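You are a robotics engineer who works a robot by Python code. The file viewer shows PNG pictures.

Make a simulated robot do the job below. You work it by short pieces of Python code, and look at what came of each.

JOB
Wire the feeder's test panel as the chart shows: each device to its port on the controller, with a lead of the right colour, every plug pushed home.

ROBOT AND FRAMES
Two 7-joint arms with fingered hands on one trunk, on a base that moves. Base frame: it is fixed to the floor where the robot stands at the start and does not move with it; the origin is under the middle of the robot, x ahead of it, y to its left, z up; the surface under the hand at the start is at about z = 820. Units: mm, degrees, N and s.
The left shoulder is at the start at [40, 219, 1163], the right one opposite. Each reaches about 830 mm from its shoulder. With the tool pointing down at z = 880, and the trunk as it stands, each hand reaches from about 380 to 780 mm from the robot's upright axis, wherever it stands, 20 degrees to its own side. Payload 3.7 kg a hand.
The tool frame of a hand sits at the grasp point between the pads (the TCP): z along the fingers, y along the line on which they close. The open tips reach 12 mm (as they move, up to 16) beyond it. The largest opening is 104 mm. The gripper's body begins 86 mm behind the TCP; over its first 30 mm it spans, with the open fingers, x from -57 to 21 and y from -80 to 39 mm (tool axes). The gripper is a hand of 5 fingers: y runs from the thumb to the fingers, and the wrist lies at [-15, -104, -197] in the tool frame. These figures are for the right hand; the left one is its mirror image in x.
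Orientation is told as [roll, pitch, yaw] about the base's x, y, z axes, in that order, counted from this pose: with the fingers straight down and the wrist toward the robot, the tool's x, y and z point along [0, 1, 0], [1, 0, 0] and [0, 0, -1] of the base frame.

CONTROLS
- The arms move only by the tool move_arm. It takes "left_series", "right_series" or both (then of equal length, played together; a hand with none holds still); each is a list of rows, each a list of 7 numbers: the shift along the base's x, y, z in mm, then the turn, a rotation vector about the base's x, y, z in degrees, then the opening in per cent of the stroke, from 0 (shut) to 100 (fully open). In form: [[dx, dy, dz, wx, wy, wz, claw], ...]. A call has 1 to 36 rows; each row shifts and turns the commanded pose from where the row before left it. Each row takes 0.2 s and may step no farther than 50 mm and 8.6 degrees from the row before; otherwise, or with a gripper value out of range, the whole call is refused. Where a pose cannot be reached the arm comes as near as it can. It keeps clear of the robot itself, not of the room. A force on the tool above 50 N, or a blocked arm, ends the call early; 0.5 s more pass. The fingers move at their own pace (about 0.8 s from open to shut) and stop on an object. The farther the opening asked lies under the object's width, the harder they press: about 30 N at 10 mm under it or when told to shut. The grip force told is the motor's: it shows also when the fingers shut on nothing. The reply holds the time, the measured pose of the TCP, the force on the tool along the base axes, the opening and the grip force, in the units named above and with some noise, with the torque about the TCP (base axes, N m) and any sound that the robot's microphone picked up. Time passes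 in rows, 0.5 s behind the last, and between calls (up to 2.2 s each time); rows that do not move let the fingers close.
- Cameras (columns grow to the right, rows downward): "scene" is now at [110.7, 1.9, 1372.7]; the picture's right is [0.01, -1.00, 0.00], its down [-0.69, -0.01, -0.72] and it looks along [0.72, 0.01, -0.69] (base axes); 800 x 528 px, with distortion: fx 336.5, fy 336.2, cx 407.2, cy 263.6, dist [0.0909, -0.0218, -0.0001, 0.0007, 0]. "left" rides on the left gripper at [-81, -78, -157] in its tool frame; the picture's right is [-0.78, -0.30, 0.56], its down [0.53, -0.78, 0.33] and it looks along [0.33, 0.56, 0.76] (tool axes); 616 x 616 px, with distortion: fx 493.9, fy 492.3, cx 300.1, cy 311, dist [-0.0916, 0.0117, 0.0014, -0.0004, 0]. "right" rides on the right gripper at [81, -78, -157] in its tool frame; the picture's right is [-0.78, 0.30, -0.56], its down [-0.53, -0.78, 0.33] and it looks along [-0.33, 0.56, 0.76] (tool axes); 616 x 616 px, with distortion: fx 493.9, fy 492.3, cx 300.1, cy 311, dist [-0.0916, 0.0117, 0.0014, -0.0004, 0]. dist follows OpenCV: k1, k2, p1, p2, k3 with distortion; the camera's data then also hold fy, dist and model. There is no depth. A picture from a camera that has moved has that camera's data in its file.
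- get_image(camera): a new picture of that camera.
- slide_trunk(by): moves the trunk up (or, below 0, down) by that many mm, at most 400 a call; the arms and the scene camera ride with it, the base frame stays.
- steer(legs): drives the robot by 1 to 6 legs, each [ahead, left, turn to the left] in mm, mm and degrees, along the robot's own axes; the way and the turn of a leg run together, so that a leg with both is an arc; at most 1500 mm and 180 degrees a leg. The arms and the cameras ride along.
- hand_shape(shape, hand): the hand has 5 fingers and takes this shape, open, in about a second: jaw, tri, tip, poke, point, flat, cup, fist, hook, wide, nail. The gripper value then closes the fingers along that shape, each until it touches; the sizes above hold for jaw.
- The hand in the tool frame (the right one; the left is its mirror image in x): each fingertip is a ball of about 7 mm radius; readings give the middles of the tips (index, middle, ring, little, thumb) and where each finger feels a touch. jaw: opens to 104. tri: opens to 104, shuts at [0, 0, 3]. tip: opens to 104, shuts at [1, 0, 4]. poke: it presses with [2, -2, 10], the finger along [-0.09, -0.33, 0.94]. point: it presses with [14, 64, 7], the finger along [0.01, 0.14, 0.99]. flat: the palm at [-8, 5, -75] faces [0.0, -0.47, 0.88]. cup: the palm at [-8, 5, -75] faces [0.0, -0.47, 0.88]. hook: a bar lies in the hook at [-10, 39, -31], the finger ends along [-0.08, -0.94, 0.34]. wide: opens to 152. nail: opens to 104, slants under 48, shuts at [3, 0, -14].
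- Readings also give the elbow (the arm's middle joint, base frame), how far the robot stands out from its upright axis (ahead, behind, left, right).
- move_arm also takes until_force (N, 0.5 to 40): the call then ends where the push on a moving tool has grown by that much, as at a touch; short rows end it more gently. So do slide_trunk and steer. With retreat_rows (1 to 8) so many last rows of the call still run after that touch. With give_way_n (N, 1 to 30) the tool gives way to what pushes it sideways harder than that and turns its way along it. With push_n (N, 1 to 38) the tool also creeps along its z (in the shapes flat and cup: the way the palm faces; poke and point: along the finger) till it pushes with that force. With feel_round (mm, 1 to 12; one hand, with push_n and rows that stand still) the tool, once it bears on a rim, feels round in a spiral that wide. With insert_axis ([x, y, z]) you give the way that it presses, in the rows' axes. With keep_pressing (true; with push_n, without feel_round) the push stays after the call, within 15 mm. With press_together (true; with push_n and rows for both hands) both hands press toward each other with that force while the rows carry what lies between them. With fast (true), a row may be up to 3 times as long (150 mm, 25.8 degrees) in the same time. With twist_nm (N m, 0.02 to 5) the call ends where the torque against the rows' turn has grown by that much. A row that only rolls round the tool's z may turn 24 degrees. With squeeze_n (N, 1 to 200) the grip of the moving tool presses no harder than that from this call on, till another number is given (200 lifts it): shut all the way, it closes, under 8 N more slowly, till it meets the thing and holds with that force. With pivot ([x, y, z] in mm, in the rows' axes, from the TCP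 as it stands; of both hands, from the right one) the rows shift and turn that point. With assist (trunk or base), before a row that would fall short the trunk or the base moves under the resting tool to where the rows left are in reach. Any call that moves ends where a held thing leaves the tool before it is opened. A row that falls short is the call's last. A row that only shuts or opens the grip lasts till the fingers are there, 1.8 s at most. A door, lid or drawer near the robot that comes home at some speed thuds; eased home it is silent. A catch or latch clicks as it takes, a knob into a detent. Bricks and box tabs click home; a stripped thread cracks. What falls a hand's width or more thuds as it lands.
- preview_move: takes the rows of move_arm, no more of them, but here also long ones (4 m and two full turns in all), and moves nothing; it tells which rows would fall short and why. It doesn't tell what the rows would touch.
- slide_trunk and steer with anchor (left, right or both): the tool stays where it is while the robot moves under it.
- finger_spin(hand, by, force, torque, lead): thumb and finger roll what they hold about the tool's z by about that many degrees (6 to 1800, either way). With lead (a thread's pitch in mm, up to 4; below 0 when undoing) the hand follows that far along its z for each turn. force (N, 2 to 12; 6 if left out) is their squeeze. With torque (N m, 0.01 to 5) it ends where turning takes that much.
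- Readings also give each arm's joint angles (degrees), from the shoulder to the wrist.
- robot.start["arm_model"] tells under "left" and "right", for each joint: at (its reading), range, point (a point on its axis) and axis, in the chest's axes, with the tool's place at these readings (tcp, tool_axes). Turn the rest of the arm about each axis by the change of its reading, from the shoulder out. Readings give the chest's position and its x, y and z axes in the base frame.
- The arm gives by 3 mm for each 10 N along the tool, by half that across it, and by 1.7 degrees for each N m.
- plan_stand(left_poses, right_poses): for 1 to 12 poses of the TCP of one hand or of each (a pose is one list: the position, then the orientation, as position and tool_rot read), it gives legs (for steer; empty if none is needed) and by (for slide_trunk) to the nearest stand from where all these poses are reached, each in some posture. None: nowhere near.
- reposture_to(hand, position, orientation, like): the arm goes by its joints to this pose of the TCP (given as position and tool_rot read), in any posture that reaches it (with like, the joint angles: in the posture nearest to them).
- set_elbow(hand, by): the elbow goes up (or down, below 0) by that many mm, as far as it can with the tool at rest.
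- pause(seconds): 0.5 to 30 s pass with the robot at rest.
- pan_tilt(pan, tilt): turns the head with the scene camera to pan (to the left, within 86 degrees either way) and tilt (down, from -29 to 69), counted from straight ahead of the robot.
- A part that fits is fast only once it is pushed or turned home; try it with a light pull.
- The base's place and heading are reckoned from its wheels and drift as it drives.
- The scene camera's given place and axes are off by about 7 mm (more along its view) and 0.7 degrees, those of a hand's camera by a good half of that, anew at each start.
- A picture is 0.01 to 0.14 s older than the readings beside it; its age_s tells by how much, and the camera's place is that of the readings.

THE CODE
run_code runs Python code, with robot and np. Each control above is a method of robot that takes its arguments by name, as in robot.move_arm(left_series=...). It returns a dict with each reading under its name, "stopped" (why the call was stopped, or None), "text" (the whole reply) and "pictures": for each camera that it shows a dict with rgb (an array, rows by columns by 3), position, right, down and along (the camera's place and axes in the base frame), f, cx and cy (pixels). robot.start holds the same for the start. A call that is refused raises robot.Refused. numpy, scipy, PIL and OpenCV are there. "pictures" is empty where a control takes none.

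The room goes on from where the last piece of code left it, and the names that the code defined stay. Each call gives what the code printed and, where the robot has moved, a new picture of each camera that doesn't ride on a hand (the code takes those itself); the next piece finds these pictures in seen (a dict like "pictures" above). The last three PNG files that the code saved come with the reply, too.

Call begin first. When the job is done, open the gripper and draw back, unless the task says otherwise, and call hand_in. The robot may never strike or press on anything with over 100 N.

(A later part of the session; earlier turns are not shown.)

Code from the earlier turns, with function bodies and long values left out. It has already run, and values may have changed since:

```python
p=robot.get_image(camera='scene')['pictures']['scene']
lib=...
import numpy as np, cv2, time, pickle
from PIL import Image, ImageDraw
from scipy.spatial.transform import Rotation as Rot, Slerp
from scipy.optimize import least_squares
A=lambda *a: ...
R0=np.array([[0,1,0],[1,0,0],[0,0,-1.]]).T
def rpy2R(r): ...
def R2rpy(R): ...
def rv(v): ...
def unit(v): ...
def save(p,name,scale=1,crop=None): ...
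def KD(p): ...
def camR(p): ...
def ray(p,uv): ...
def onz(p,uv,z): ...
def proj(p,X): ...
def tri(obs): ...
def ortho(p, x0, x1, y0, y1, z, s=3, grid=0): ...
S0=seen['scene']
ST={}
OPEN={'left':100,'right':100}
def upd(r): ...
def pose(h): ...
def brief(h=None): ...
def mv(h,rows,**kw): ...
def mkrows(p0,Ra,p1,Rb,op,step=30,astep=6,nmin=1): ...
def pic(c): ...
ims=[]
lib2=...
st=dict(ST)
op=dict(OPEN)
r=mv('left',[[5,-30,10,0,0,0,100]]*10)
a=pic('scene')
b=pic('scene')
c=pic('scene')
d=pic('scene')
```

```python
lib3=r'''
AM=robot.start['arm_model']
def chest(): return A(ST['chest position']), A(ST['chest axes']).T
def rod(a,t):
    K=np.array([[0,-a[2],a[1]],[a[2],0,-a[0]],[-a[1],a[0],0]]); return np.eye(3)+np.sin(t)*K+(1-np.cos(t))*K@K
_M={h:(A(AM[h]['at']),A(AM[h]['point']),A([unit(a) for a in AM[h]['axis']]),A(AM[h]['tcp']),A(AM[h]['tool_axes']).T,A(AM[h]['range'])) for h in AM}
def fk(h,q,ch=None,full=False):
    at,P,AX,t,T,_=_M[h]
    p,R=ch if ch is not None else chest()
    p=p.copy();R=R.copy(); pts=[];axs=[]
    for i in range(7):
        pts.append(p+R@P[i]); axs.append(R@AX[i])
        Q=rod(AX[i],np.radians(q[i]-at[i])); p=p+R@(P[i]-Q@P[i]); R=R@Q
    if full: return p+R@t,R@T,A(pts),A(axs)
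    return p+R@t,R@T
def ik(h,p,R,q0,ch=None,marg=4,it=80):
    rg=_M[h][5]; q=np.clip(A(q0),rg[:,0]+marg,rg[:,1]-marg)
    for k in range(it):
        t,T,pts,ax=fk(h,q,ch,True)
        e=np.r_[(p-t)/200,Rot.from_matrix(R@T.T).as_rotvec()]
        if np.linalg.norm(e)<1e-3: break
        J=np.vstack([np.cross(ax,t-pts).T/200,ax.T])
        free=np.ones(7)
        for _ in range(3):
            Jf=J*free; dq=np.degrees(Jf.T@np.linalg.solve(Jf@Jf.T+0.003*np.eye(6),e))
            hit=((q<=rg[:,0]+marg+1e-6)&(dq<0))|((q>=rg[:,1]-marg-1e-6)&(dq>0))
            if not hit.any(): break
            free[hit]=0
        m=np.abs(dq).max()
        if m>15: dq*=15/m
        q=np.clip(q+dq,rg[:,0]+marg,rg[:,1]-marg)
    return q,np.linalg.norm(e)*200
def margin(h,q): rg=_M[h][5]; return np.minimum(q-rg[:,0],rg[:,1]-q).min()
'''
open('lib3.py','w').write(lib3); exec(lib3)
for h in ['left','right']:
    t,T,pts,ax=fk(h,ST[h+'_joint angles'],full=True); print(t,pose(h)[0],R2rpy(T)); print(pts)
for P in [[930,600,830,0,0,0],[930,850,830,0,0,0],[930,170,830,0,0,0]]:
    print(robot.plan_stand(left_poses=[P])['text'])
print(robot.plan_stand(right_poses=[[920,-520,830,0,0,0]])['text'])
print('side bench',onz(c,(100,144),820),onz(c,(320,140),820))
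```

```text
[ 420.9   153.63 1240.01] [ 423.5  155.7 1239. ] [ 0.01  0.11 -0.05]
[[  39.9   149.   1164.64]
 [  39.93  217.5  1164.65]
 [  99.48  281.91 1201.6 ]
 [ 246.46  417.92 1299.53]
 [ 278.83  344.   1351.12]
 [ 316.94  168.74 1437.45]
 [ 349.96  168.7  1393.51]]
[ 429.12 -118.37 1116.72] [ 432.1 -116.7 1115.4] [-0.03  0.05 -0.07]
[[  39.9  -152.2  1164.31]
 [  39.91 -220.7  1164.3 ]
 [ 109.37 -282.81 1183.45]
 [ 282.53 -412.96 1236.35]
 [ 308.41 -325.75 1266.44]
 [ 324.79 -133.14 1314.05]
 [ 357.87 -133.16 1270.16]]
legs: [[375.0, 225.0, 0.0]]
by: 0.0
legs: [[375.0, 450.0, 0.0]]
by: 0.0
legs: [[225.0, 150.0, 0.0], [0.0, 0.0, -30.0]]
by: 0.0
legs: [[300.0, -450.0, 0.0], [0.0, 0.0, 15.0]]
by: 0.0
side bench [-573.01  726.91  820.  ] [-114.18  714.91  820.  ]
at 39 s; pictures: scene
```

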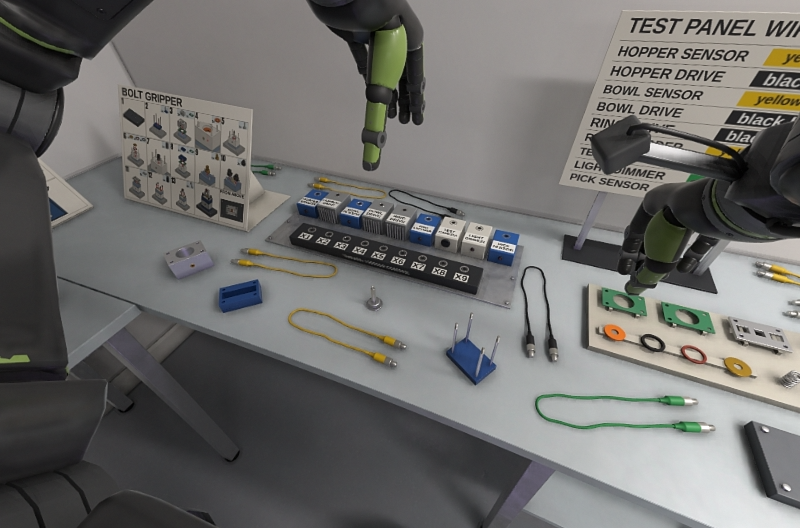

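```python
lib4=r'''
class Stop(Exception): pass
def go(h,p=None,R=None,op=None,step=30,astep=6,fix=0,check=True,nmin=1,**kw):
    p0,Ra=pose(h)
    p=p0 if p is None else A(p); R=Ra if R is None else R
    op=OPEN[h] if op is None else op
    rows=mkrows(p0,Ra,p,R,op,step,astep,nmin)
    if check:
        pv=robot.preview_move(**{h+'_series':[[float(x) for x in r] for r in mkrows(p0,Ra,p,R,op,step,astep,nmin)[:36]]})
        ST['pv']=pv
        if not pvok(pv): raise Stop('preview: '+pv['text'])
    while rows:
        r=mv(h,rows[:36],**kw); rows=rows[36:]
        if r['stopped']:
            if 'until_force' in kw: return r
            raise Stop(r['stopped'])
    for i in range(fix):
        p0,Ra=pose(h)
        if np.linalg.norm(p-p0)<0.8: break
        r=mv(h,mkrows(p0,Ra,p,R,op))
    return r
'''
exec(lib4)
print(robot.preview_move(right_series=[[0,0,0,0,6,0,14]]*8))
print(robot.preview_move(right_series=[[50,0,0,0,0,0,14]]*12))
```

```text
{'stopped': None, 'text': 'every row is in reach\nright fingertips at the last pose, as now bent (base frame): [[439.0, -107.0, 1100.0], [439.0, -124.0, 1100.0], [442.0, -141.0, 1102.0], [453.0, -156.0, 1109.0], [420.0, -113.0, 1122.0]]', 'every row is in reach': '', 'right fingertips at the last pose, as now bent (base frame)': [[439.0, -107.0, 1100.0], [439.0, -124.0, 1100.0], [442.0, -141.0, 1102.0], [453.0, -156.0, 1109.0], [420.0, -113.0, 1122.0]], 'pictures': {}}
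{'stopped': None, 'text': 'right hand would fall short: row 7, 8, 9, 10, 11, 12 (row 7: the arm is stretched; short by 50.0 mm and 0.0 degrees; no clear posture reaches the last pose from here; it does with the base 450.0 mm ahead and 0.0 to the left; with assist the robot looks for a place from which the rows are in reach)\nright fingertips at the last pose, as now bent (base frame): [[1046.0, -107.0, 1109.0], [1046.0, -124.0, 1109.0], [1047.0, -141.0, 1112.0], [1049.0, -156.0, 1125.0], [1017.0, -113.0, 1110.0]]', 'right hand would fall short': 'row 7, 8, 9, 10, 11, 12 (row 7: the arm is stretched; short by 50.0 mm and 0.0 degrees; no clear posture reaches the last pose from here; it does with the base 450.0 mm ahead and 0.0 to the left; with assist the robot looks for a place from which the rows are in reach)', 'right fingertips at the last pose, as now bent (base frame)': [[1046.0, -107.0, 1109.0], [1046.0, -124.0, 1109.0], [1047.0, -141.0, 1112.0], [1049.0, -156.0, 1125.0], [1017.0, -113.0, 1110.0]], 'pictures': {}}
at 39 s; pictures: scene
```

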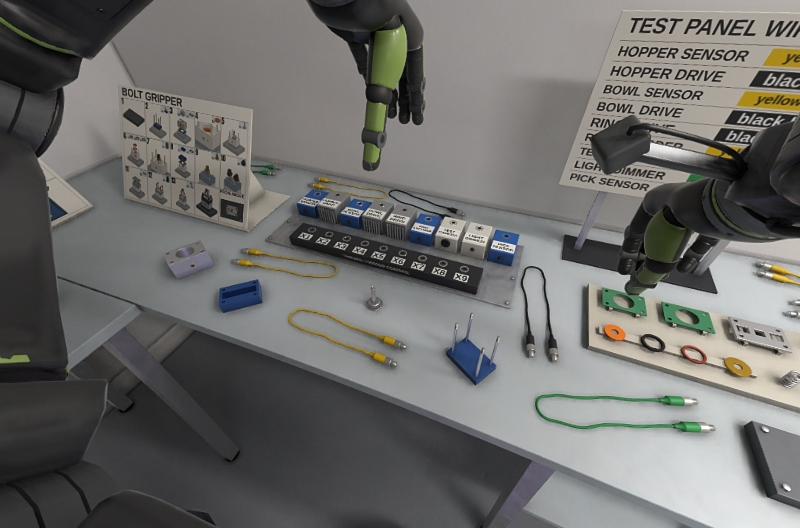

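```python
lib4+='''
def pvok(pv): return 'every row is in reach' in pv['text']
'''
open('lib4.py','w').write(lib4); exec(lib4)
upd(robot.hand_shape(shape='tip',hand='right')); upd(robot.hand_shape(shape='tip',hand='left'))
go('right',[330,-200,1100],rpy2R([0,0,60]),op=30)
go('right',[280,-280,1100],rpy2R([0,0,130]),op=30)
brief('right')
p=pic('right'); save(p,'a.png',1.5); PR=p
```

```text
Traceback (most recent call last):
  File "code8", line 8, in <module>
    go('right',[280,-280,1100],rpy2R([0,0,130]),op=30)
    ~~^^^^^^^^^^^^^^^^^^^^^^^^^^^^^^^^^^^^^^^^^^^^^^^^
Stop: preview: right hand would fall short: row 1, 2, 3, 4, 5, 6, 7, 8, 9, 10, 11, 12 (row 1: joint 6, 7 at its end (1 is at the shoulder); short by 4.0 mm and 3.0 degrees; another posture of the arm reaches the last pose; with assist the robot looks for a place from which the rows are in reach)
right fingertips at the last pose, as now bent (base frame): [[264.0, -263.0, 1096.0], [288.0, -278.0, 1147.0], [302.0, -271.0, 1155.0], [312.0, -264.0, 1162.0], [293.0, -299.0, 1097.0]]
at 45 s; pictures: scene
```

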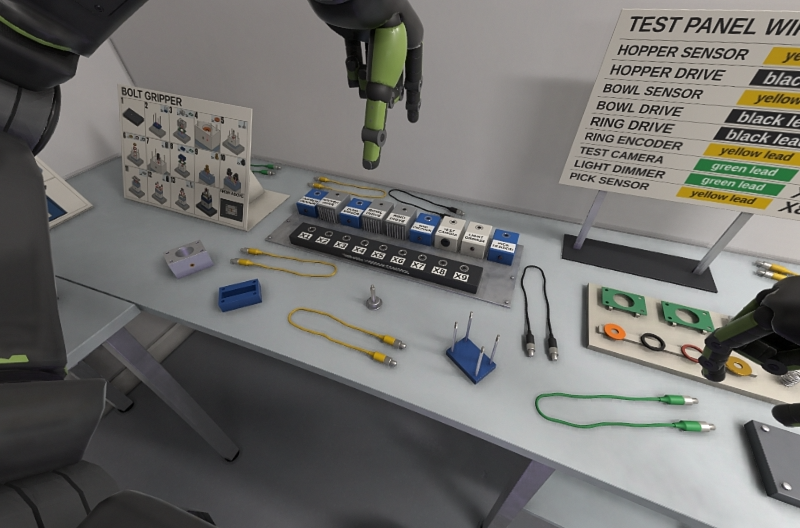

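```python
brief('right')
go('right',[380,-200,1050],rpy2R([0,0,20]))
R=rv([0,50,0])@rv([20,0,0])@rpy2R([0,0,20])
print(R@A(-.33,.56,.76))
try:
    go('right',[230,-150,1000],R)
except Stop as e: print(e)
brief('right')
p=pic('right'); save(p,'a.png',1.5); PR=p
```

```text
right p [331.9, -196.0, 1098.1] rot [0.4, 0.1, 60.0] F [1.7, -0.1, -0.3] w 31.4 gf 0.1 q [58, 54, -16, 130, -79, 101, -172] stop None
[-0.17  0.15 -0.97]
right p [230.9, -148.3, 1002.1] rot [37.8, 40.1, 25.1] F [0.3, 0.0, 0.4] w 31.4 gf 0.0 q [44, 61, -32, 137, -72, 93, -112] stop None
at 49 s; pictures: scene, a.png
```

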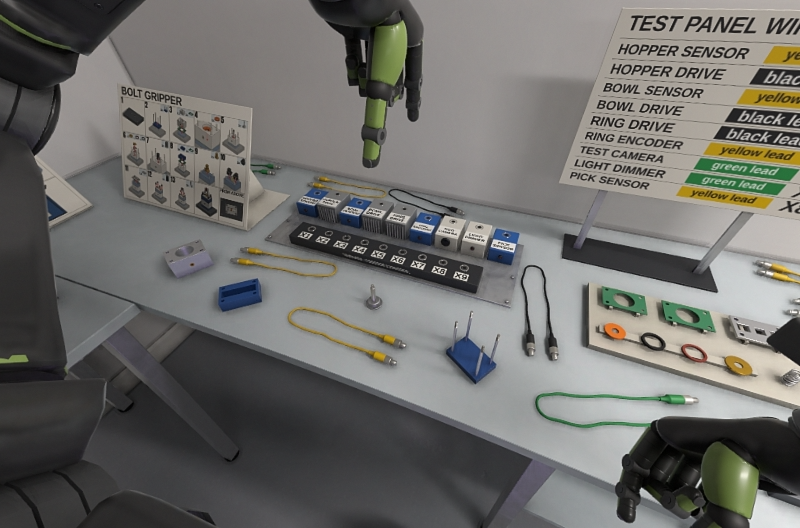

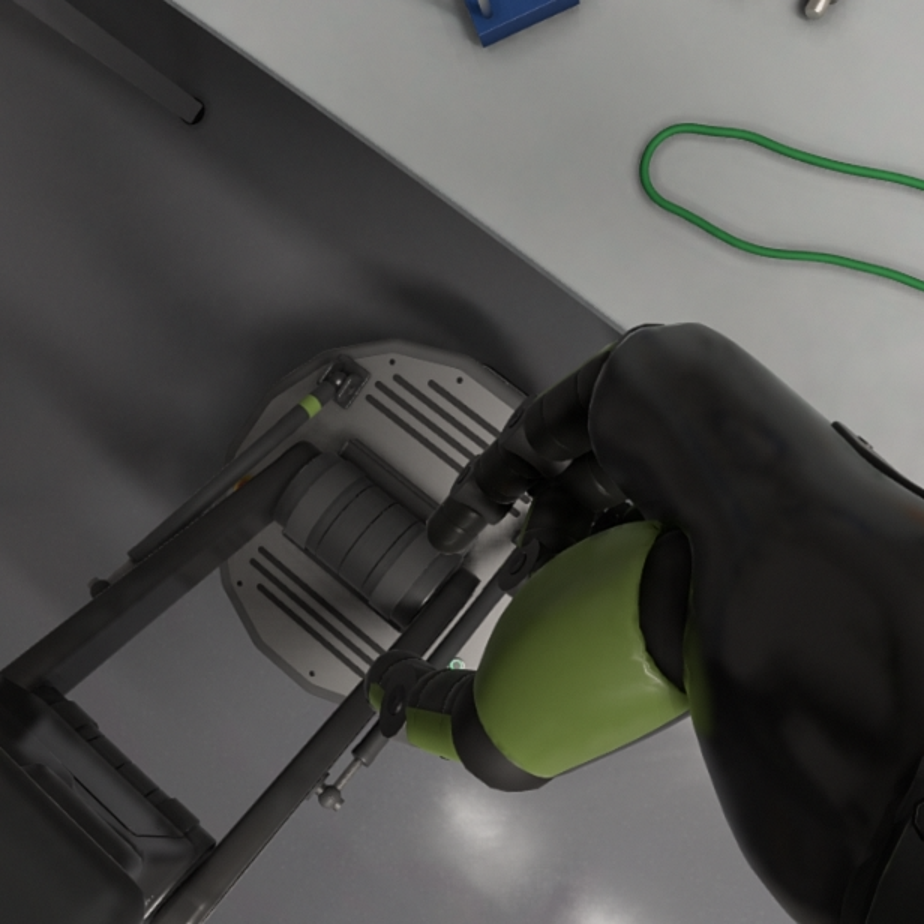

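```python
for z in [150,250,300]:
    print(z,[onz(PR,A(uv)/1.5,z)[:2] for uv in [(420,340),(520,390),(300,360),(222,520),(250,640),(340,700)]])
print('leg foot',onz(PR,(195/1.5,115/1.5),0))
print('leg', onz(S0,(449,509),0), 'top',onz(S0,(473,425),780))
s=seen['scene']
print('left legs',onz(s,(232,458),0),onz(s,(127,408),0),'corner',onz(s,(138,307),820))
print('shelf',tri([(S0,(593,435)),(b,(1373-800,257))]))
print('edge',[onz(S0,uv,820) for uv in [(100,416),(400,419),(780,431)]],'back',[onz(S0,uv,820) for uv in [(150,196),(400,201),(700,205)]])
R=rpy2R([0,0,0])
go('right',[400,-200,1080],R)
brief()
```

```text
150 [array([229.09, 142.29]), array([257.32, -17.65]), array([ 97.41, 276.35]), array([-179.48,  235.35]), array([-303.01,   86.76]), array([-279.99,  -82.12])]
250 [array([235.11, 113.41]), array([260.61, -31.08]), array([116.15, 234.52]), array([-134.  ,  197.48]), array([-245.6 ,   63.25]), array([-224.8 ,  -89.32])]
300 [array([238.12,  98.97]), array([262.26, -37.79]), array([125.52, 213.61]), array([-111.25,  178.55]), array([-216.89,   51.49]), array([-197.2 ,  -92.92])]
leg foot [304.26 774.03   0.  ]
leg [ 398.8 -136.5    0. ] top [ 346.61 -110.25  780.  ]
left legs [306.75 774.76   0.  ] [ 323.64 1285.68    0.  ] corner [351.73 701.57 820.  ]
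shelf (array([ 657.77, -731.87,  -62.92]), [array([0.3, 0.1]), array([-0.2, -0. ])])
edge [array([353.65, 479.02, 820.  ]), array([338.75,  11.99, 820.  ]), array([ 335.9 , -556.14,  820.  ])] back [array([989.81, 750.03, 820.  ]), array([977.69,  22.69, 820.  ]), array([ 941.86, -812.36,  820.  ])]
left p [423.7, 156.1, 1238.0] rot [-0.1, 0.1, 0.1] F [0.2, 0.0, 0.5] w 104.1 gf 0.1 q [122, 43, -74, 108, 91, -103, 65] stop None
right p [400.1, -202.0, 1080.6] rot [0.0, 0.0, -0.2] F [-0.7, -0.3, 0.1] w 31.4 gf 0.0 q [83, 56, -54, 134, -109, 104, -112] stop None
at 51 s; pictures: scene
```

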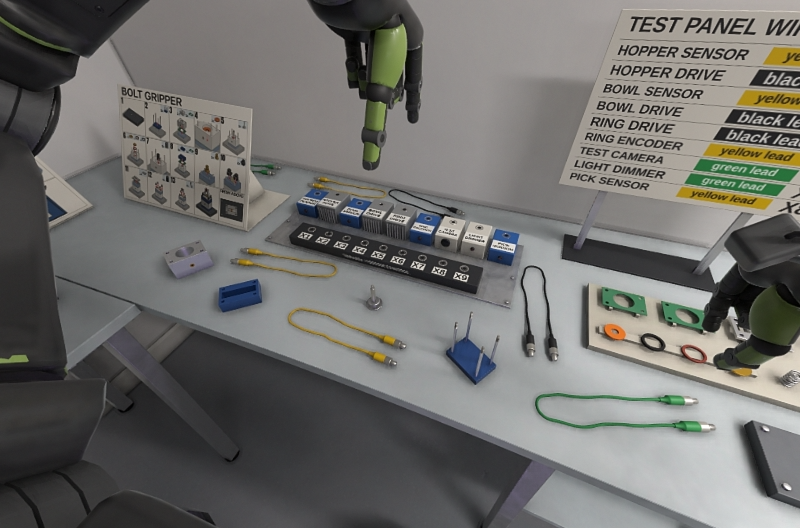

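```python
go('left',[400,200,1100],rpy2R([0,0,0]),op=30)
r=upd(robot.steer(legs=[[0,280,0],[120,0,0]]))
r=upd(robot.pan_tilt(pan=0,tilt=45))
print(r['text'])
save(pic('left'),'a.png');save(pic('right'),'b.png')
```

```text
time: 57.3
left_position: [516.3, 477.5, 1102.2]
left_tool_rot: [-0.1, 0.1, 0.0]
left_wrist_force: [0.1, 0.5, 0.0]
left_torque: [0.01, -0.04, -0.03]
left_grip_width: 29.9
left_gripper_force: 0.1
left_shape: tip
left_fingertips: [[0.2, 22.5, 4.0], [9.1, -4.4, -46.9], [24.7, -7.3, -55.5], [36.7, -7.6, -61.8], [0.6, -23.6, 3.4]]
left_joint angles: [108.9, 59.9, -79.1, 131.3, 80.1, -92.2, 70.4]
left_elbow: [320.7, 761.6, 1222.7]
right_position: [517.4, 77.0, 1080.1]
right_tool_rot: [0.0, 0.1, -0.4]
right_wrist_force: [-0.2, 0.1, 0.3]
right_torque: [0.0, -0.01, 0.0]
right_grip_width: 31.4
right_gripper_force: 0.1
right_shape: tip
right_fingertips: [[0.0, 22.7, 4.3], [-9.2, -4.0, -46.3], [-25.3, -7.2, -55.4], [-36.9, -7.6, -62.5], [-1.1, -22.8, 2.9]]
right_joint angles: [83.3, 56.0, -54.0, 133.4, -108.6, 103.9, -112.1]
right_elbow: [345.8, -194.0, 1153.0]
trunk travel left (down, up): [-399.0, 72.0]
robot x, y, heading: [115.6, 278.8, 0.0]
stands out: [448.0, 344.0, 549.0, 545.0]
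chest position: [117.8, 278.9, 1162.0]
chest axes: [[1.0, -0.0012, -0.0015], [0.0012, 1.0, 0.0], [0.0015, 0.0, 1.0]]
head pan, tilt: [0.0, 44.9]
at 57 s; pictures: scene, a.png, b.png
```

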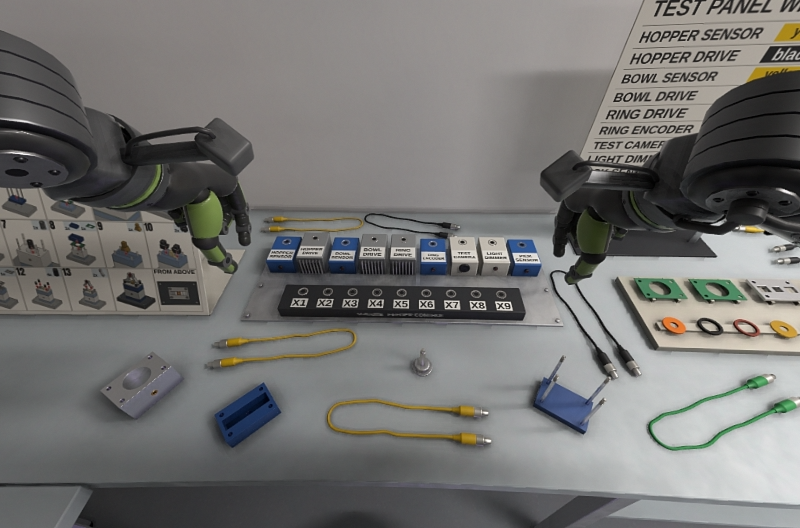

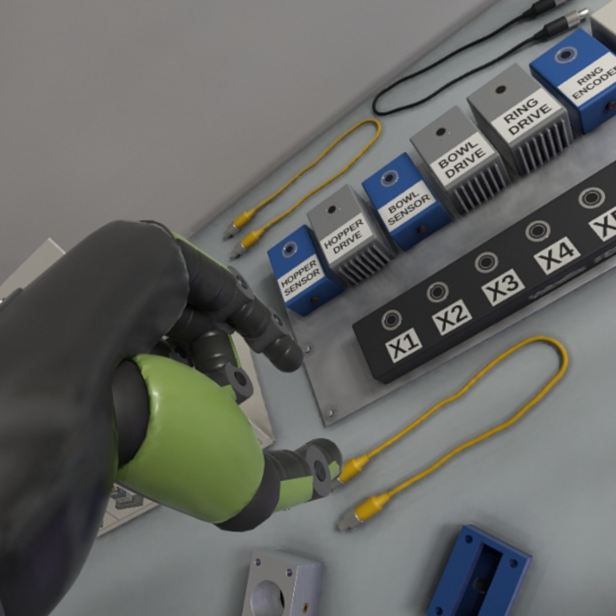

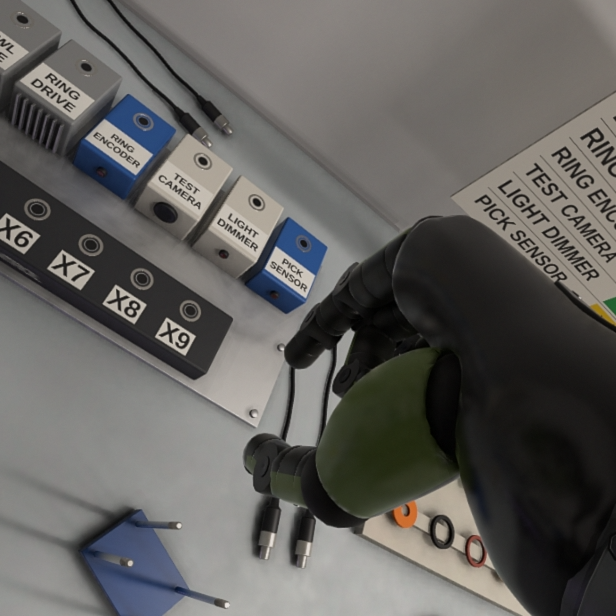

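```python
V=[]
def view(h,p,r):
    try: go(h,p,rpy2R(r) if len(np.shape(r))==1 else r,step=40,astep=7)
    except Stop as e: print(p,r,str(e)[:150]); return
    upd(robot.pause(seconds=0.5))
    q=pic(h); q['h']=h; V.append(q); return q
go('left',[480,560,1120])
for p,r in [([620,60,1000],[0,0,0]),([680,150,990],[0,0,10]),([620,230,1000],[0,0,25]),([680,300,1000],[15,0,10]),([660,280,1020],[0,-20,-20]),([640,180,1020],[0,-30,-50]),([680,100,1020],[0,-35,-80]),([640,200,1080],[0,-25,-70]),([600,150,1000],[25,0,0]),([520,80,1050],[0,0,0])]:
    view('right',p,r)
go('right',[480,0,1100],rpy2R([0,0,0]))
for p,r in [([620,500,1000],[0,0,0]),([680,410,990],[0,0,-10]),([620,330,1000],[0,0,-25]),([680,260,1000],[-15,0,-10]),([660,280,1020],[0,-20,20]),([640,380,1020],[0,-30,50]),([680,460,1020],[0,-35,80]),([640,360,1080],[0,-25,70]),([600,410,1000],[-25,0,0]),([520,480,1050],[0,0,0])]:
    view('left',p,r)
brief()
def sheet(ims,name,n=5,s=0.5):
    ims=[cv2.resize(i['rgb'] if isinstance(i,dict) else i,None,fx=s,fy=s,interpolation=cv2.INTER_AREA if s<1 else cv2.INTER_CUBIC) for i in ims]
    H=max(i.shape[0] for i in ims);W=max(i.shape[1] for i in ims)
    ims=[np.pad(i,((0,H-i.shape[0]),(0,W-i.shape[1]),(0,0))) for i in ims]
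    while len(ims)%n: ims.append(ims[0]*0)
    save(np.vstack([np.hstack(ims[i:i+n]) for i in range(0,len(ims),n)]),name)
sheet(V,'a.png')
```

```text
left p [520.5, 480.6, 1050.0] rot [0.0, -0.2, 0.0] F [0.7, -1.1, -0.3] w 30.0 gf 0.0 q [132, 60, -117, 135, 75, -72, 77] stop None
right p [481.8, -2.6, 1101.6] rot [0.2, 0.1, 0.4] F [0.0, 0.1, -0.5] w 31.4 gf 0.0 q [142, 79, -112, 135, -93, 82, -124] stop None
at 103 s; pictures: scene, a.png
```

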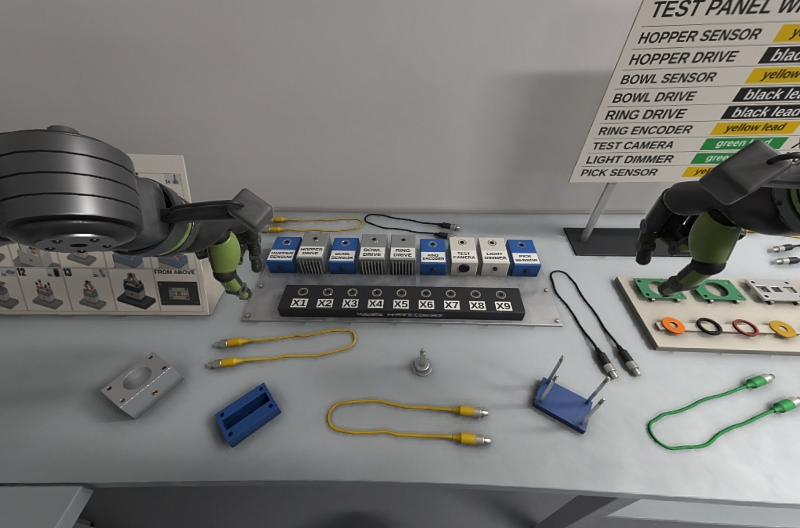

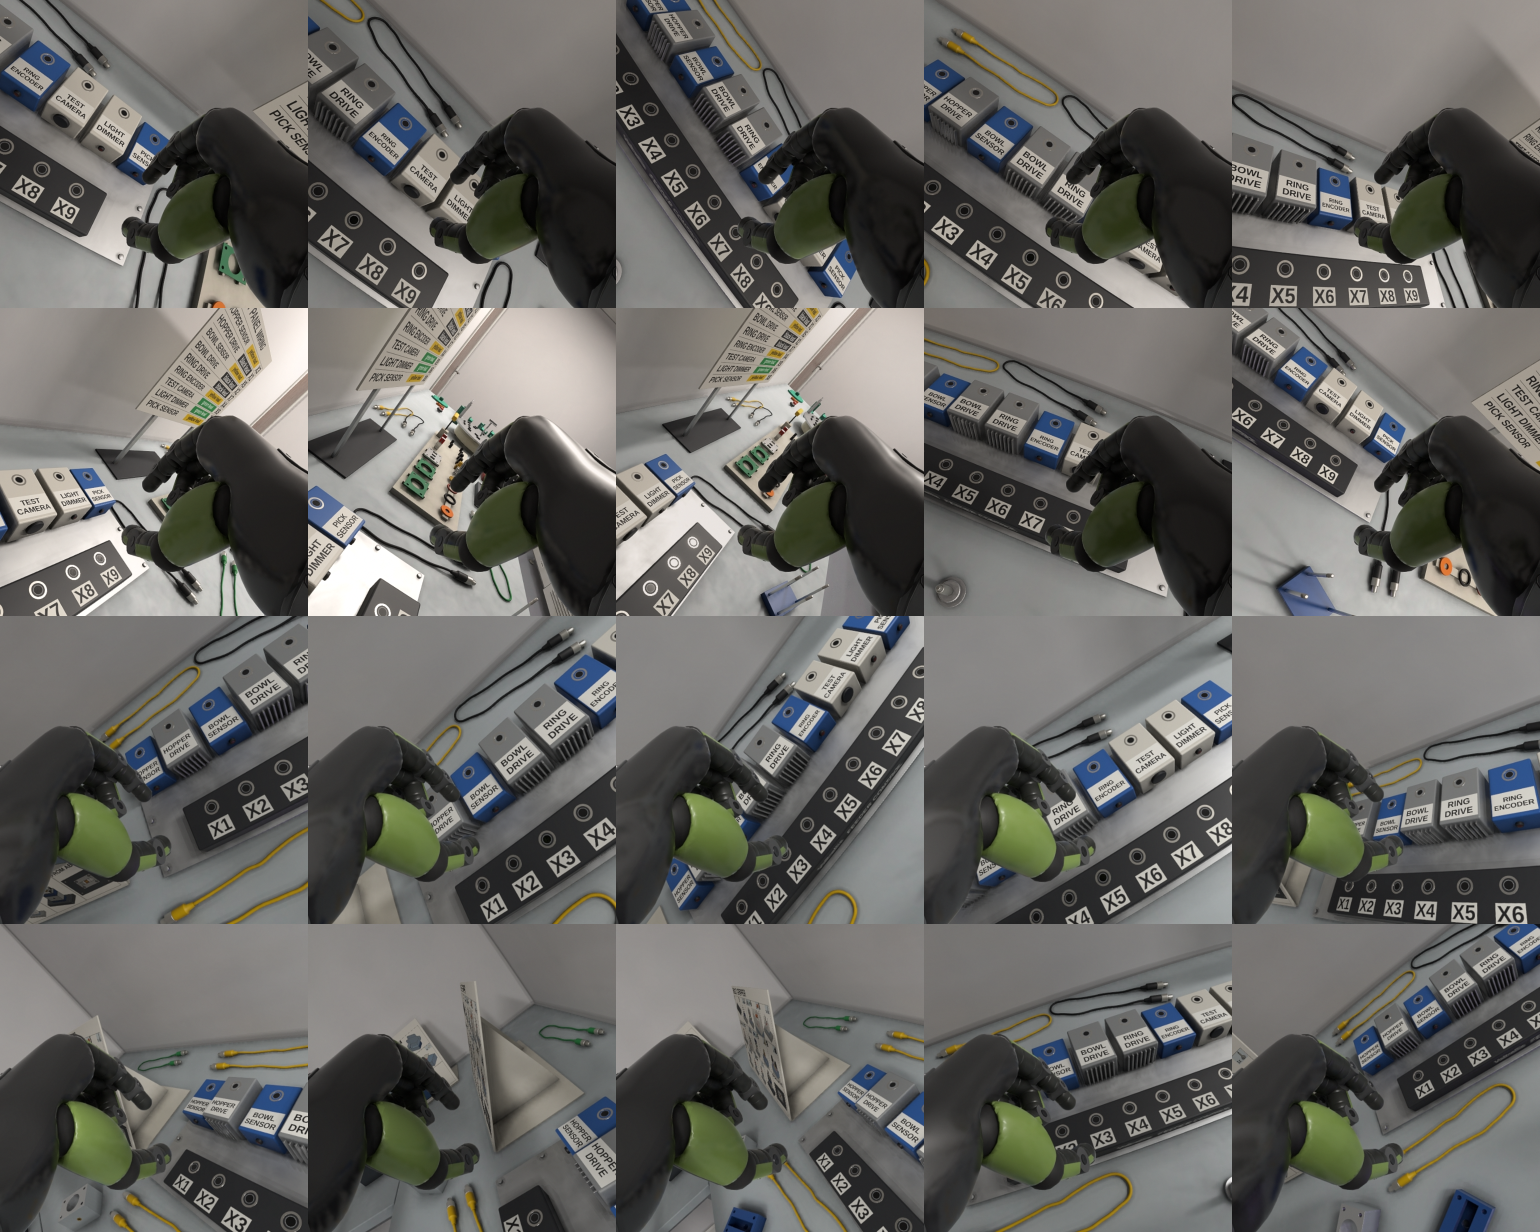

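```python
S1=seen['scene']
d1=[(287,241),(317,236),(345,241),(375,237),(404,238),(433,242),(463,240),(492,241),(522,243)]
d0=[(184,220),(209,215),(240,220),(265,216),(292,217),(320,221),(347,219),(372,220),(400,222)]
D=[tri([(S0,a),(S1,b)])[0] for a,b in zip(d0,d1)]
x1=tri([(S0,(187,263)),(S1,(303,291))])[0]; x9=tri([(S0,(367,266)),(S1,(501,294))])[0]
print(A(D),x1,x9)
SK=np.vstack([D,np.linspace(x1,x9,9)])
def patch(p,X,half=20,s=4): return ortho(p,X[0]-half,X[0]+half,X[1]-half,X[1]+half,X[2],s)
rows=[]
for i in [0,1,2,3,8,9,10,11,12,13,18,19]:
    rows.append(np.hstack([patch(V[i],X,20,2)[:80,:80] for X in SK]))
save(np.vstack(rows),'a.png')
```

```text
[[797.38 544.08 873.16]
 [786.16 471.75 896.99]
 [804.32 417.27 868.69]
 [793.48 347.41 889.44]
 [792.79 283.41 887.38]
 [794.39 218.46 874.46]
 [796.62 151.62 878.77]
 [790.64  88.93 880.49]
 [795.71  19.99 870.32]] [667.09 485.64 853.  ] [657.79  91.21 853.25]
at 103 s; pictures: a.png
```

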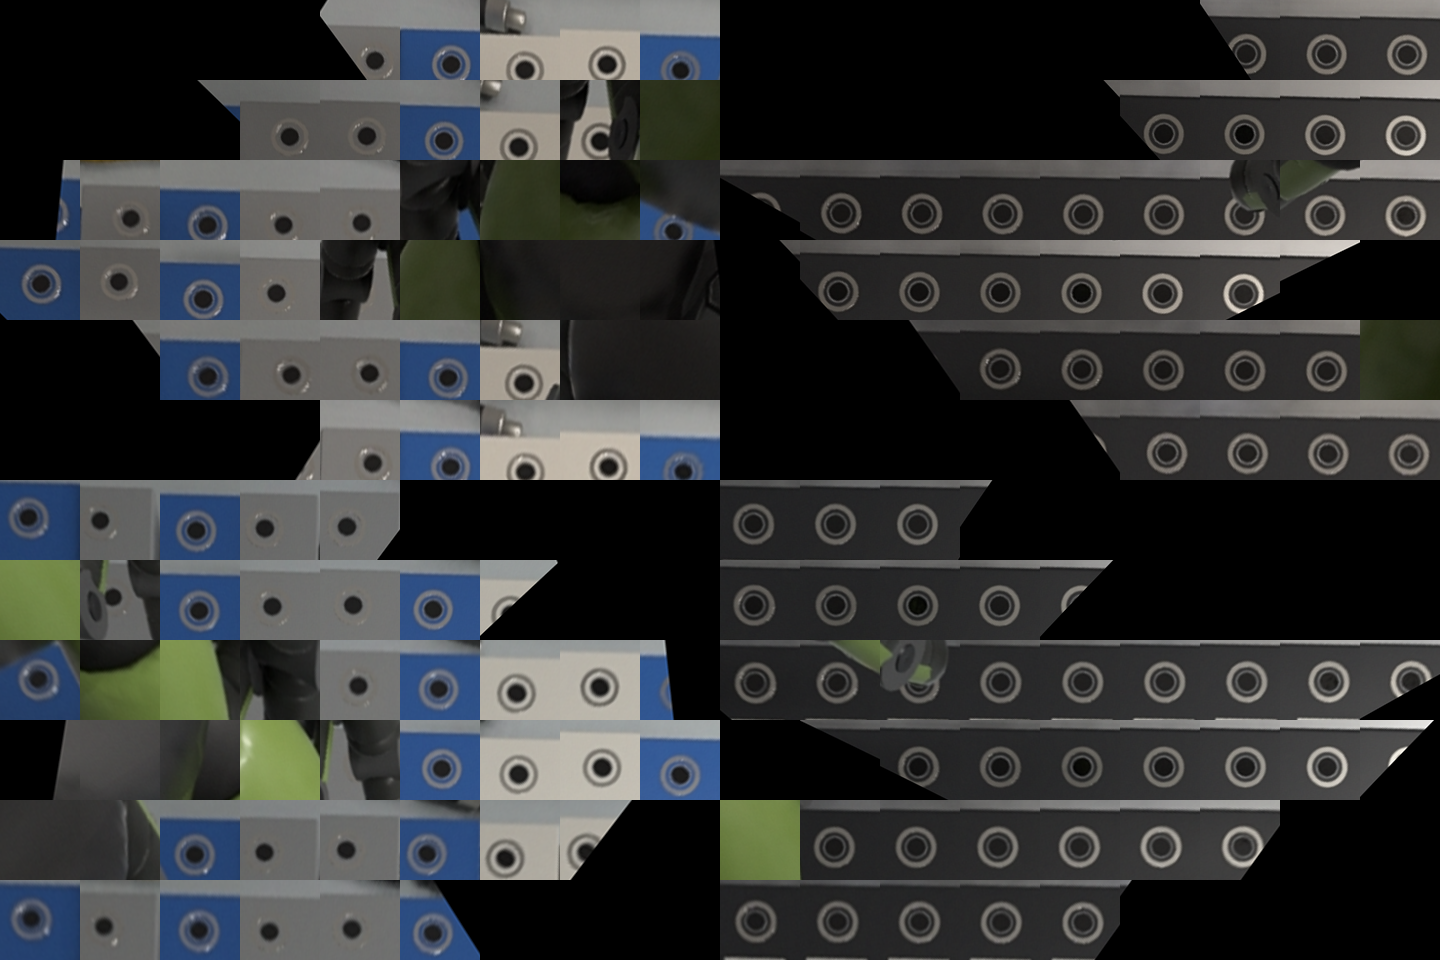

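```python
lib5=r'''
def tmpl(kind,s=4):
    r=np.hypot(*np.meshgrid(np.arange(-11*s,11*s+1),np.arange(-11*s,11*s+1)))/s
    if kind=='dev':
        t=np.clip((r-4.4)/0.6+0.5,0,1); m=(r<5.8)
    else:
        t=np.clip((r-7.4)/0.6+.5,0,1)*np.clip((9.9-r)/0.6+.5,0,1)+0.5*np.exp(-((r-5.1)/0.5)**2); m=r<11
    return t.astype(np.float32),m.astype(np.float32)
def detect(p,X,kind,rad=16,s=4):
    half=rad+11
    uv=proj(p,X)
    H,W=p['rgb'].shape[:2]
    if not(5<uv[0]<W-5 and 5<uv[1]<H-5) or (X-p['position'])@p['along']<30: return None,0,None
    im=ortho(p,X[0]-half,X[0]+half,X[1]-half,X[1]+half,X[2],s).astype(np.float32).max(2)
    t,m=tmpl(kind,s); n=m.sum(); t0=(t-(t*m).sum()/n)*m
    f=lambda a,k: cv2.matchTemplate(a,k,cv2.TM_CCORR)
    s1=f(im,m); var=np.maximum(f(im*im,m)-s1*s1/n,0)+n*16
    c=f(im,t0)/np.sqrt(var*(t0*t0).sum())
    i,j=np.unravel_index(c.argmax(),c.shape)
    if i in(0,c.shape[0]-1) or j in(0,c.shape[1]-1): return None,0,None
    sub=lambda a,b,cc: 0.5*(a-cc)/(a-2*b+cc)
    ii=i+sub(*c[i-1:i+2,j])+11*s; jj=j+sub(*c[i,j-1:j+2])+11*s
    Y=A(X[0]+half-ii/s,X[1]+half-jj/s,X[2])
    return proj(p,Y),float(c[i,j]),Y
CAL={'left':np.zeros(6),'right':np.zeros(6),'scene':np.zeros(6)}
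def corr(p,h,c=None):
    c=CAL[h] if c is None else c
    q=dict(p); R=camR(p); q['position']=p['position']+R@c[:3]; R=R@rv(c[3:])
    q['right'],q['down'],q['along']=R.T
    return q
'''
open('lib5.py','w').write(lib5); exec(lib5)
OBS=[]
for i,p in enumerate(V):
    for k,X in enumerate(SK):
        uv,sc,Y=detect(p,X+A(-6,0,0),'dev' if k<9 else 'port')
        if sc>(0.85 if k<9 else 0.75): OBS.append((i,k,uv,sc))
print(len(OBS),np.bincount([o[1] for o in OBS]),np.bincount([o[0] for o in OBS]))
def res(x,pv=True):
    S=x[12:66].reshape(18,3); dv=x[66:].reshape(-1,6)
    C=[corr(p,p['h'],(x[:6] if p['h']=='left' else x[6:12])+dv[i]) for i,p in enumerate(V)]
    e=np.array([proj(C[i],S[k])-uv for i,k,uv,sc in OBS]).ravel()/0.4
    return np.r_[e,x[:12]/np.tile([4,4,4,.5,.5,.5],2),(dv/A(.8,.8,.8,.12,.12,.12)).ravel()]
x0=np.r_[np.zeros(12),SK.ravel(),np.zeros(6*len(V))]
sol=least_squares(res,x0,loss='soft_l1',max_nfev=30); x=sol.x
print(x[:6],x[6:12]); print(x[12:66].reshape(18,3)); print(x[66:].reshape(-1,6))
e=res(x)[:2*len(OBS)]*0.4; print(np.percentile(np.abs(e),[50,90,99,100]))
```

```text
160 [ 7  8  9 10 12 11  9  7  7  7 10  9 10  9 10 10  9  6] [ 7  8 13  9 10  6  1  3 10  9  8  9 12  9 10  7  2  5 11 11]
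[ 1.74  2.19  1.34  0.54 -0.09 -0.36] [ 0.1   2.01 -0.    1.06  0.27 -0.14]
[[800.36 545.5  873.67]
 [789.45 473.66 896.53]
 [801.21 417.08 869.05]
 [795.29 350.22 885.82]
 [795.27 284.6  884.05]
 [794.91 218.7  871.69]
 [794.42 152.68 876.69]
 [791.42  87.98 878.62]
 [793.17  19.94 869.46]
 [665.89 485.75 854.97]
 [664.74 436.14 854.87]
 [663.58 386.44 855.12]
 [662.45 336.86 855.38]
 [661.44 287.18 855.64]
 [660.4  237.75 855.73]
 [659.37 188.01 855.99]
 [658.63 138.38 855.39]
 [657.85  88.81 855.21]]
[[ 0.71 -0.16 -0.4   0.57  0.06  0.05]
 [ 0.74 -0.21 -0.24  0.47  0.22 -0.11]
 [ 0.16  0.1   0.53  0.04  0.54 -0.05]
 [ 0.17 -0.22  0.81  0.    0.14 -0.2 ]
 [-0.35  1.02  0.16 -0.11  0.09  0.68]
 [-0.21  0.43 -1.45 -0.2  -0.4   0.93]
 [-0.26  0.44 -0.23 -0.23 -1.21 -0.01]
 [-0.38  0.34 -0.72 -0.7  -0.71  0.26]
 [-0.54 -0.28  1.21  0.06 -0.13 -0.41]
 [ 0.17 -0.05  0.27  0.24 -0.01  0.01]
 [-0.09  0.11 -0.32  0.32  0.16  0.13]
 [-0.6  -0.24 -0.5   0.14 -0.08  0.03]
 [ 0.21  0.35  0.24 -0.06 -0.35  0.21]
 [-0.6  -0.15  0.38  0.04 -0.41  0.12]
 [ 0.3   0.21  1.04  0.01 -0.17 -0.63]
 [ 0.5   0.15 -0.96 -0.09  0.06 -0.83]
 [ 0.55  0.32 -0.14 -0.59  0.07 -0.53]
 [ 0.83  0.17  0.41 -0.52  0.3  -1.04]
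 [ 0.26  0.02  0.43  0.38  0.04  0.28]
 [-0.07  0.52  0.25  0.03  0.02  0.02]]
[0.22 1.06 6.09 8.6 ]
at 103 s; pictures: none, as the robot has not moved
```

```python
for it in range(2):
    sol=least_squares(res,x0,method='lm'); x=sol.x; x0=x
    e=np.linalg.norm(res(x)[:2*len(OBS)].reshape(-1,2)*0.4,axis=1)
    print(np.percentile(np.abs(e),[50,90,99,100]))
    if it==0: OBS=[o for o,k in zip(OBS,e) if k<2]
print(x[:6],x[6:12]); print(x[12:66].reshape(18,3)); print(x[66:].reshape(-1,6).std(0))
```

```text
[0.06 0.12 0.19 0.22]
[0.06 0.12 0.19 0.22]
[ 1.23 -0.7  -2.3  -0.15  0.34  0.16] [ 3.15  0.05 -2.93 -0.01  0.   -0.09]
[[802.78 549.84 864.98]
 [800.98 482.82 877.02]
 [799.1  415.77 865.06]
 [797.4  348.75 877.04]
 [795.66 281.72 877.03]
 [793.9  214.68 865.06]
 [791.94 147.67 871.35]
 [790.27  80.65 871.34]
 [788.56  13.61 865.4 ]
 [661.86 485.42 854.65]
 [660.54 435.41 854.6 ]
 [659.19 385.35 854.74]
 [657.81 335.35 854.88]
 [656.46 285.3  854.97]
 [655.11 235.28 855.1 ]
 [653.81 185.27 855.08]
 [652.5  135.24 855.07]
 [651.16  85.28 855.15]]
[0.37 0.31 0.41 0.04 0.03 0.04]
at 103 s; pictures: none, as the robot has not moved
```

```python
CAL['left']=x[:6].copy(); CAL['right']=x[6:12].copy(); SK=x[12:66].reshape(18,3).copy(); SK0=SK.copy()
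lib6=r'''
def shot(h):
    p=corr(pic(h),h); p['h']=h; return p
def sheet(ims,name,n=5,s=0.5):
    ims=[cv2.resize(i['rgb'] if isinstance(i,dict) else i,None,fx=s,fy=s,interpolation=cv2.INTER_AREA if s<1 else cv2.INTER_CUBIC) for i in ims]
    H=max(i.shape[0] for i in ims);W=max(i.shape[1] for i in ims)
    ims=[np.pad(i,((0,H-i.shape[0]),(0,W-i.shape[1]),(0,0))) for i in ims]
    while len(ims)%n: ims.append(ims[0]*0)
    save(np.vstack([np.hstack(ims[i:i+n]) for i in range(0,len(ims),n)]),name)
def still(t=0.5): return upd(robot.pause(seconds=t))
'''
open('lib6.py','w').write(lib6); exec(lib6)
pickle.dump(dict(CAL=CAL,SK0=SK0),open('cal.pkl','wb'))
go('left',[500,560,1120])
W=[]
for p,r in [([470,130,1000],[0,0,0]),([450,150,900],[0,15,0])]:
    go('right',p,rpy2R(r),op=60); still(); W.append(shot('right'))
brief('right')
save(W[1],'a.png',1.5)
sheet([ortho(w,370,470,140,240,828,6,10) for w in W],'b.png',2,1)
```

```text
Traceback (most recent call last):
  File "code16", line 19, in <module>
    go('right',p,rpy2R(r),op=60); still(); W.append(shot('right'))
    ~~^^^^^^^^^^^^^^^^^^^^^^^^^^
Stop: preview: right hand would fall short: row 4, 5, 6 (row 4: joint 4 at its end (1 is at the shoulder); short by 9.0 mm and 0.0 degrees; the last pose is in reach with the trunk moved by -50.0 mm; with assist the robot looks for a place from which the rows are in reach)
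right fingertips at the last pose, as now bent (base frame): [[494.0, 131.0, 996.0], [467.0, 122.0, 1047.0], [464.0, 106.0, 1055.0], [463.0, 94.0, 1061.0], [448.0, 131.0, 997.0]]
at 104 s; pictures: scene
```

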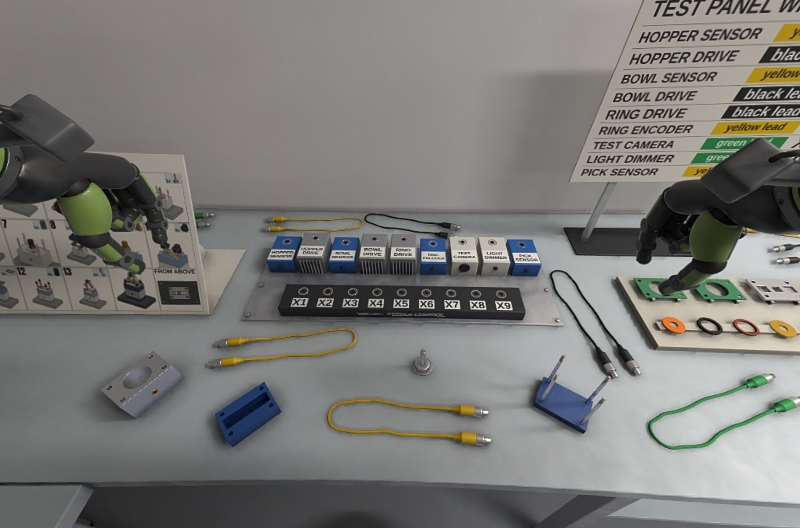

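```python
W=[]
for p,r in [([520,620,960],[0,0,0]),([545,610,890],[0,0,0])]:
    go('left',p,rpy2R(r),op=60); still(); W.append(shot('left'))
brief('left')
save(W[1],'a.png',1.5)
sheet([ortho(w,500,600,550,650,828,6,10) for w in W],'b.png',2,1)
```

```text
left p [546.4, 609.6, 888.1] rot [0.0, 0.2, 0.0] F [0.0, 0.6, 0.0] w 63.3 gf 0.0 q [110, 80, -128, 124, 50, -50, 61] stop None
at 109 s; pictures: scene, a.png, b.png
```

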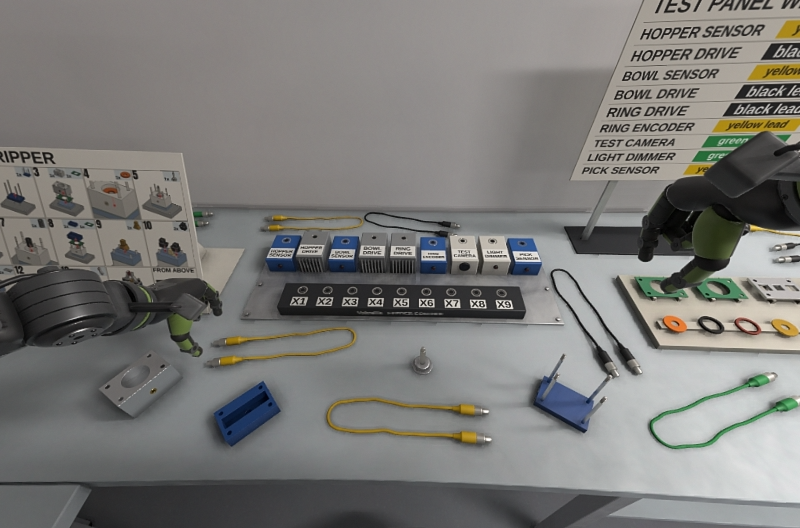

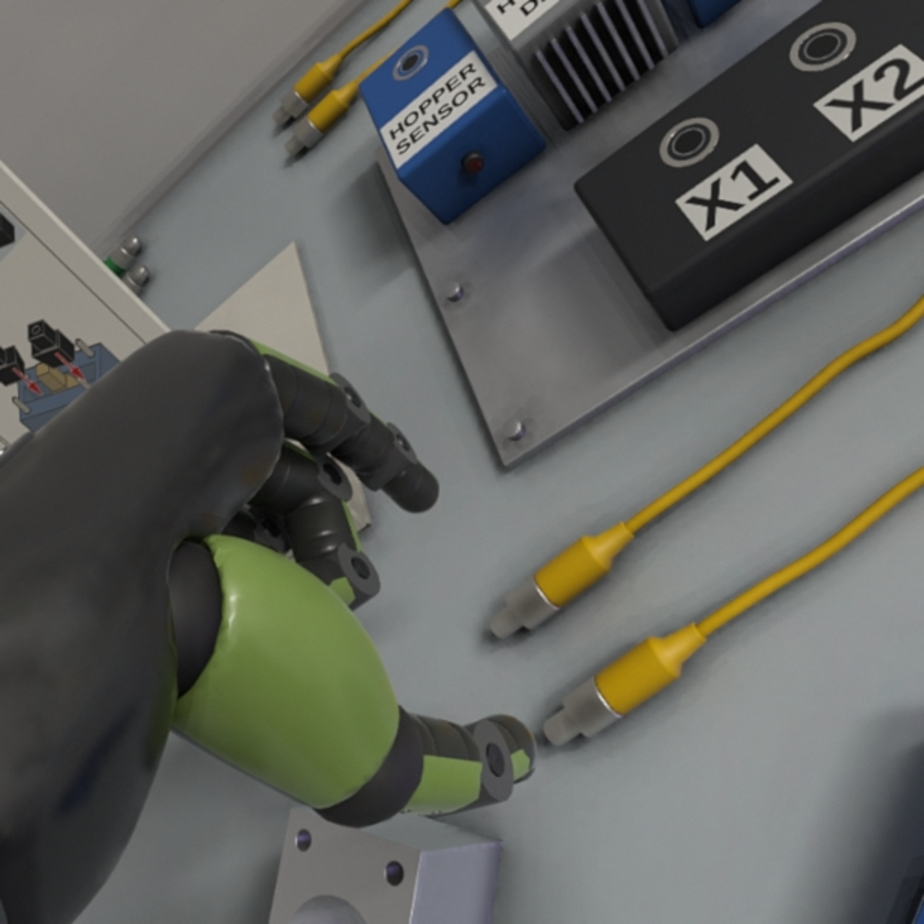

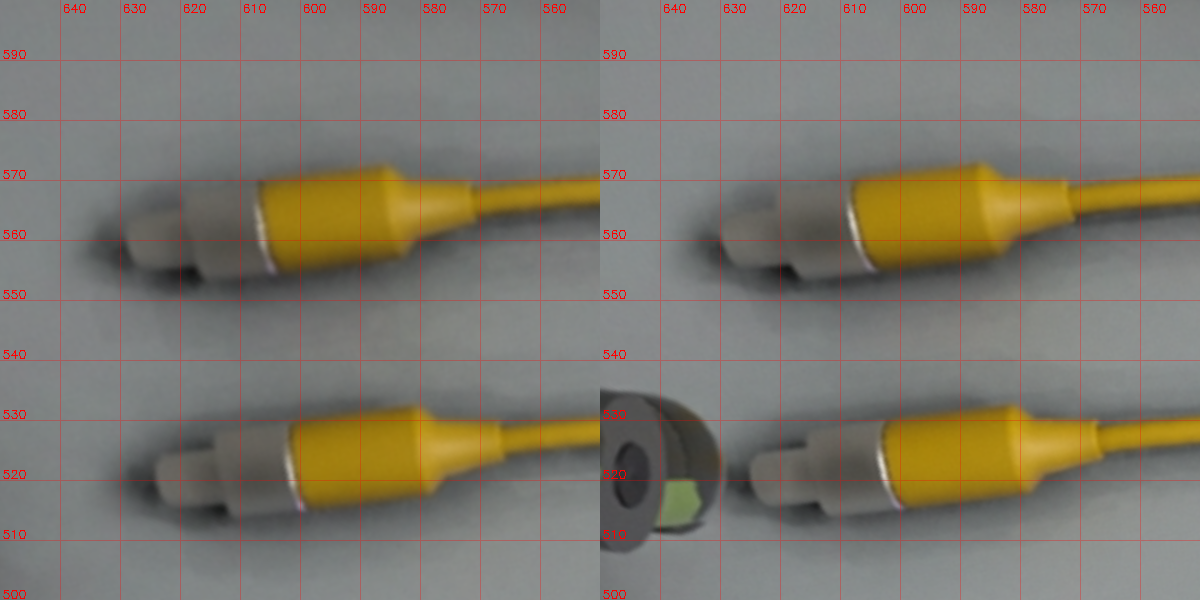

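```python
print('card TR',tri([(S0,(64,138)),(S1,(184,155))]),'BR',tri([(S0,(98,284)),(S1,(211,316))]))
print('chart BL',tri([(S0,(432,170)),(S1,(569,182))]))
print('spindle',tri([(S0,(276,305)),(S1,(423,350))]))
for a_,b_ in [((381,307),(563,356)),((368,321),(541,377)),((410,321),(611,377)),((397,336),(604,399))]: print('post',tri([(S0,a_),(S1,b_)]))
def sg(h): return 1 if h=='right' else -1
def other(h): return 'left' if h=='right' else 'right'
def Rins(h,psi,phi): return rv([0,0,psi*sg(h)])@rv([phi*sg(h),0,0])@R0
QN={'right':A(90,50,-60,110,-60,60,-90),'left':A(90,50,-60,110,60,-60,90)}
for phi in [25]:
  for psi in [30,0,-30,-60,-90]:
    out=[]
    for k in [0,4,8,9,13,17]:
        q,e=ik('right',SK[k]+A(0,0,28),Rins('right',psi,phi),QN['right'])
        out.append('%4.0f/%3.0f'%(e,margin('right',q)))
    print(phi,psi,out,q.round())
```

```text
card TR (array([ 774.75,  656.3 , 1081.38]), [array([ 0. , -0.7]), array([-0.1,  0.7])]) BR (array([626.05, 654.83, 829.77]), [array([-0.4,  0.5]), array([ 0.4, -0.6])])
chart BL (array([847.71, -57.69, 987.29]), [array([-0. ,  0.3]), array([ 0.1, -0.3])])
spindle (array([523.4 , 250.11, 874.68]), [array([-0.9,  1.9]), array([ 0.8, -2.3])])
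post (array([488.8 ,  46.84, 913.87]), [array([-0.1,  0.4]), array([ 0.2, -0.5])])
post (array([476.14,  72.8 , 883.14]), [array([-1.2,  3. ]), array([ 1.1, -3.7])])
post (array([454.63,  -3.94, 919.34]), [array([-0.1,  0.3]), array([ 0.1, -0.4])])
post (array([425.12,  17.3 , 918.07]), [array([-0.2,  0.7]), array([ 0.2, -0.9])])
25 30 ['  81/  4', '  34/  4', '  86/  4', '   0/ 18', '   0/ 22', '  23/  4'] [  68.   55.  -77.   91.  -87.   46. -168.]
25 0 ['  73/  4', '   0/ 37', '   0/  8', '   0/ 16', '   0/ 27', '   0/ 41'] [  67.   58.  -79.  103. -119.   43. -120.]
25 -30 ['  95/  4', '   0/ 32', '   0/ 36', '   0/  4', '   0/ 20', '   0/ 18'] [  73.   54.  -89.  113. -146.   64.  -69.]
25 -60 [' 129/  4', '   0/ 17', '   0/ 25', '  68/  4', '   0/ 20', '   0/ 19'] [  80.   42.  -98.  111. -145.   90.  -37.]
25 -90 [' 183/  4', '  23/  4', '   0/ 28', ' 117/  4', '   0/  9', '   0/  9'] [  85.   28. -102.   98. -129.  106.  -11.]
at 109 s; pictures: none, as the robot has not moved
```

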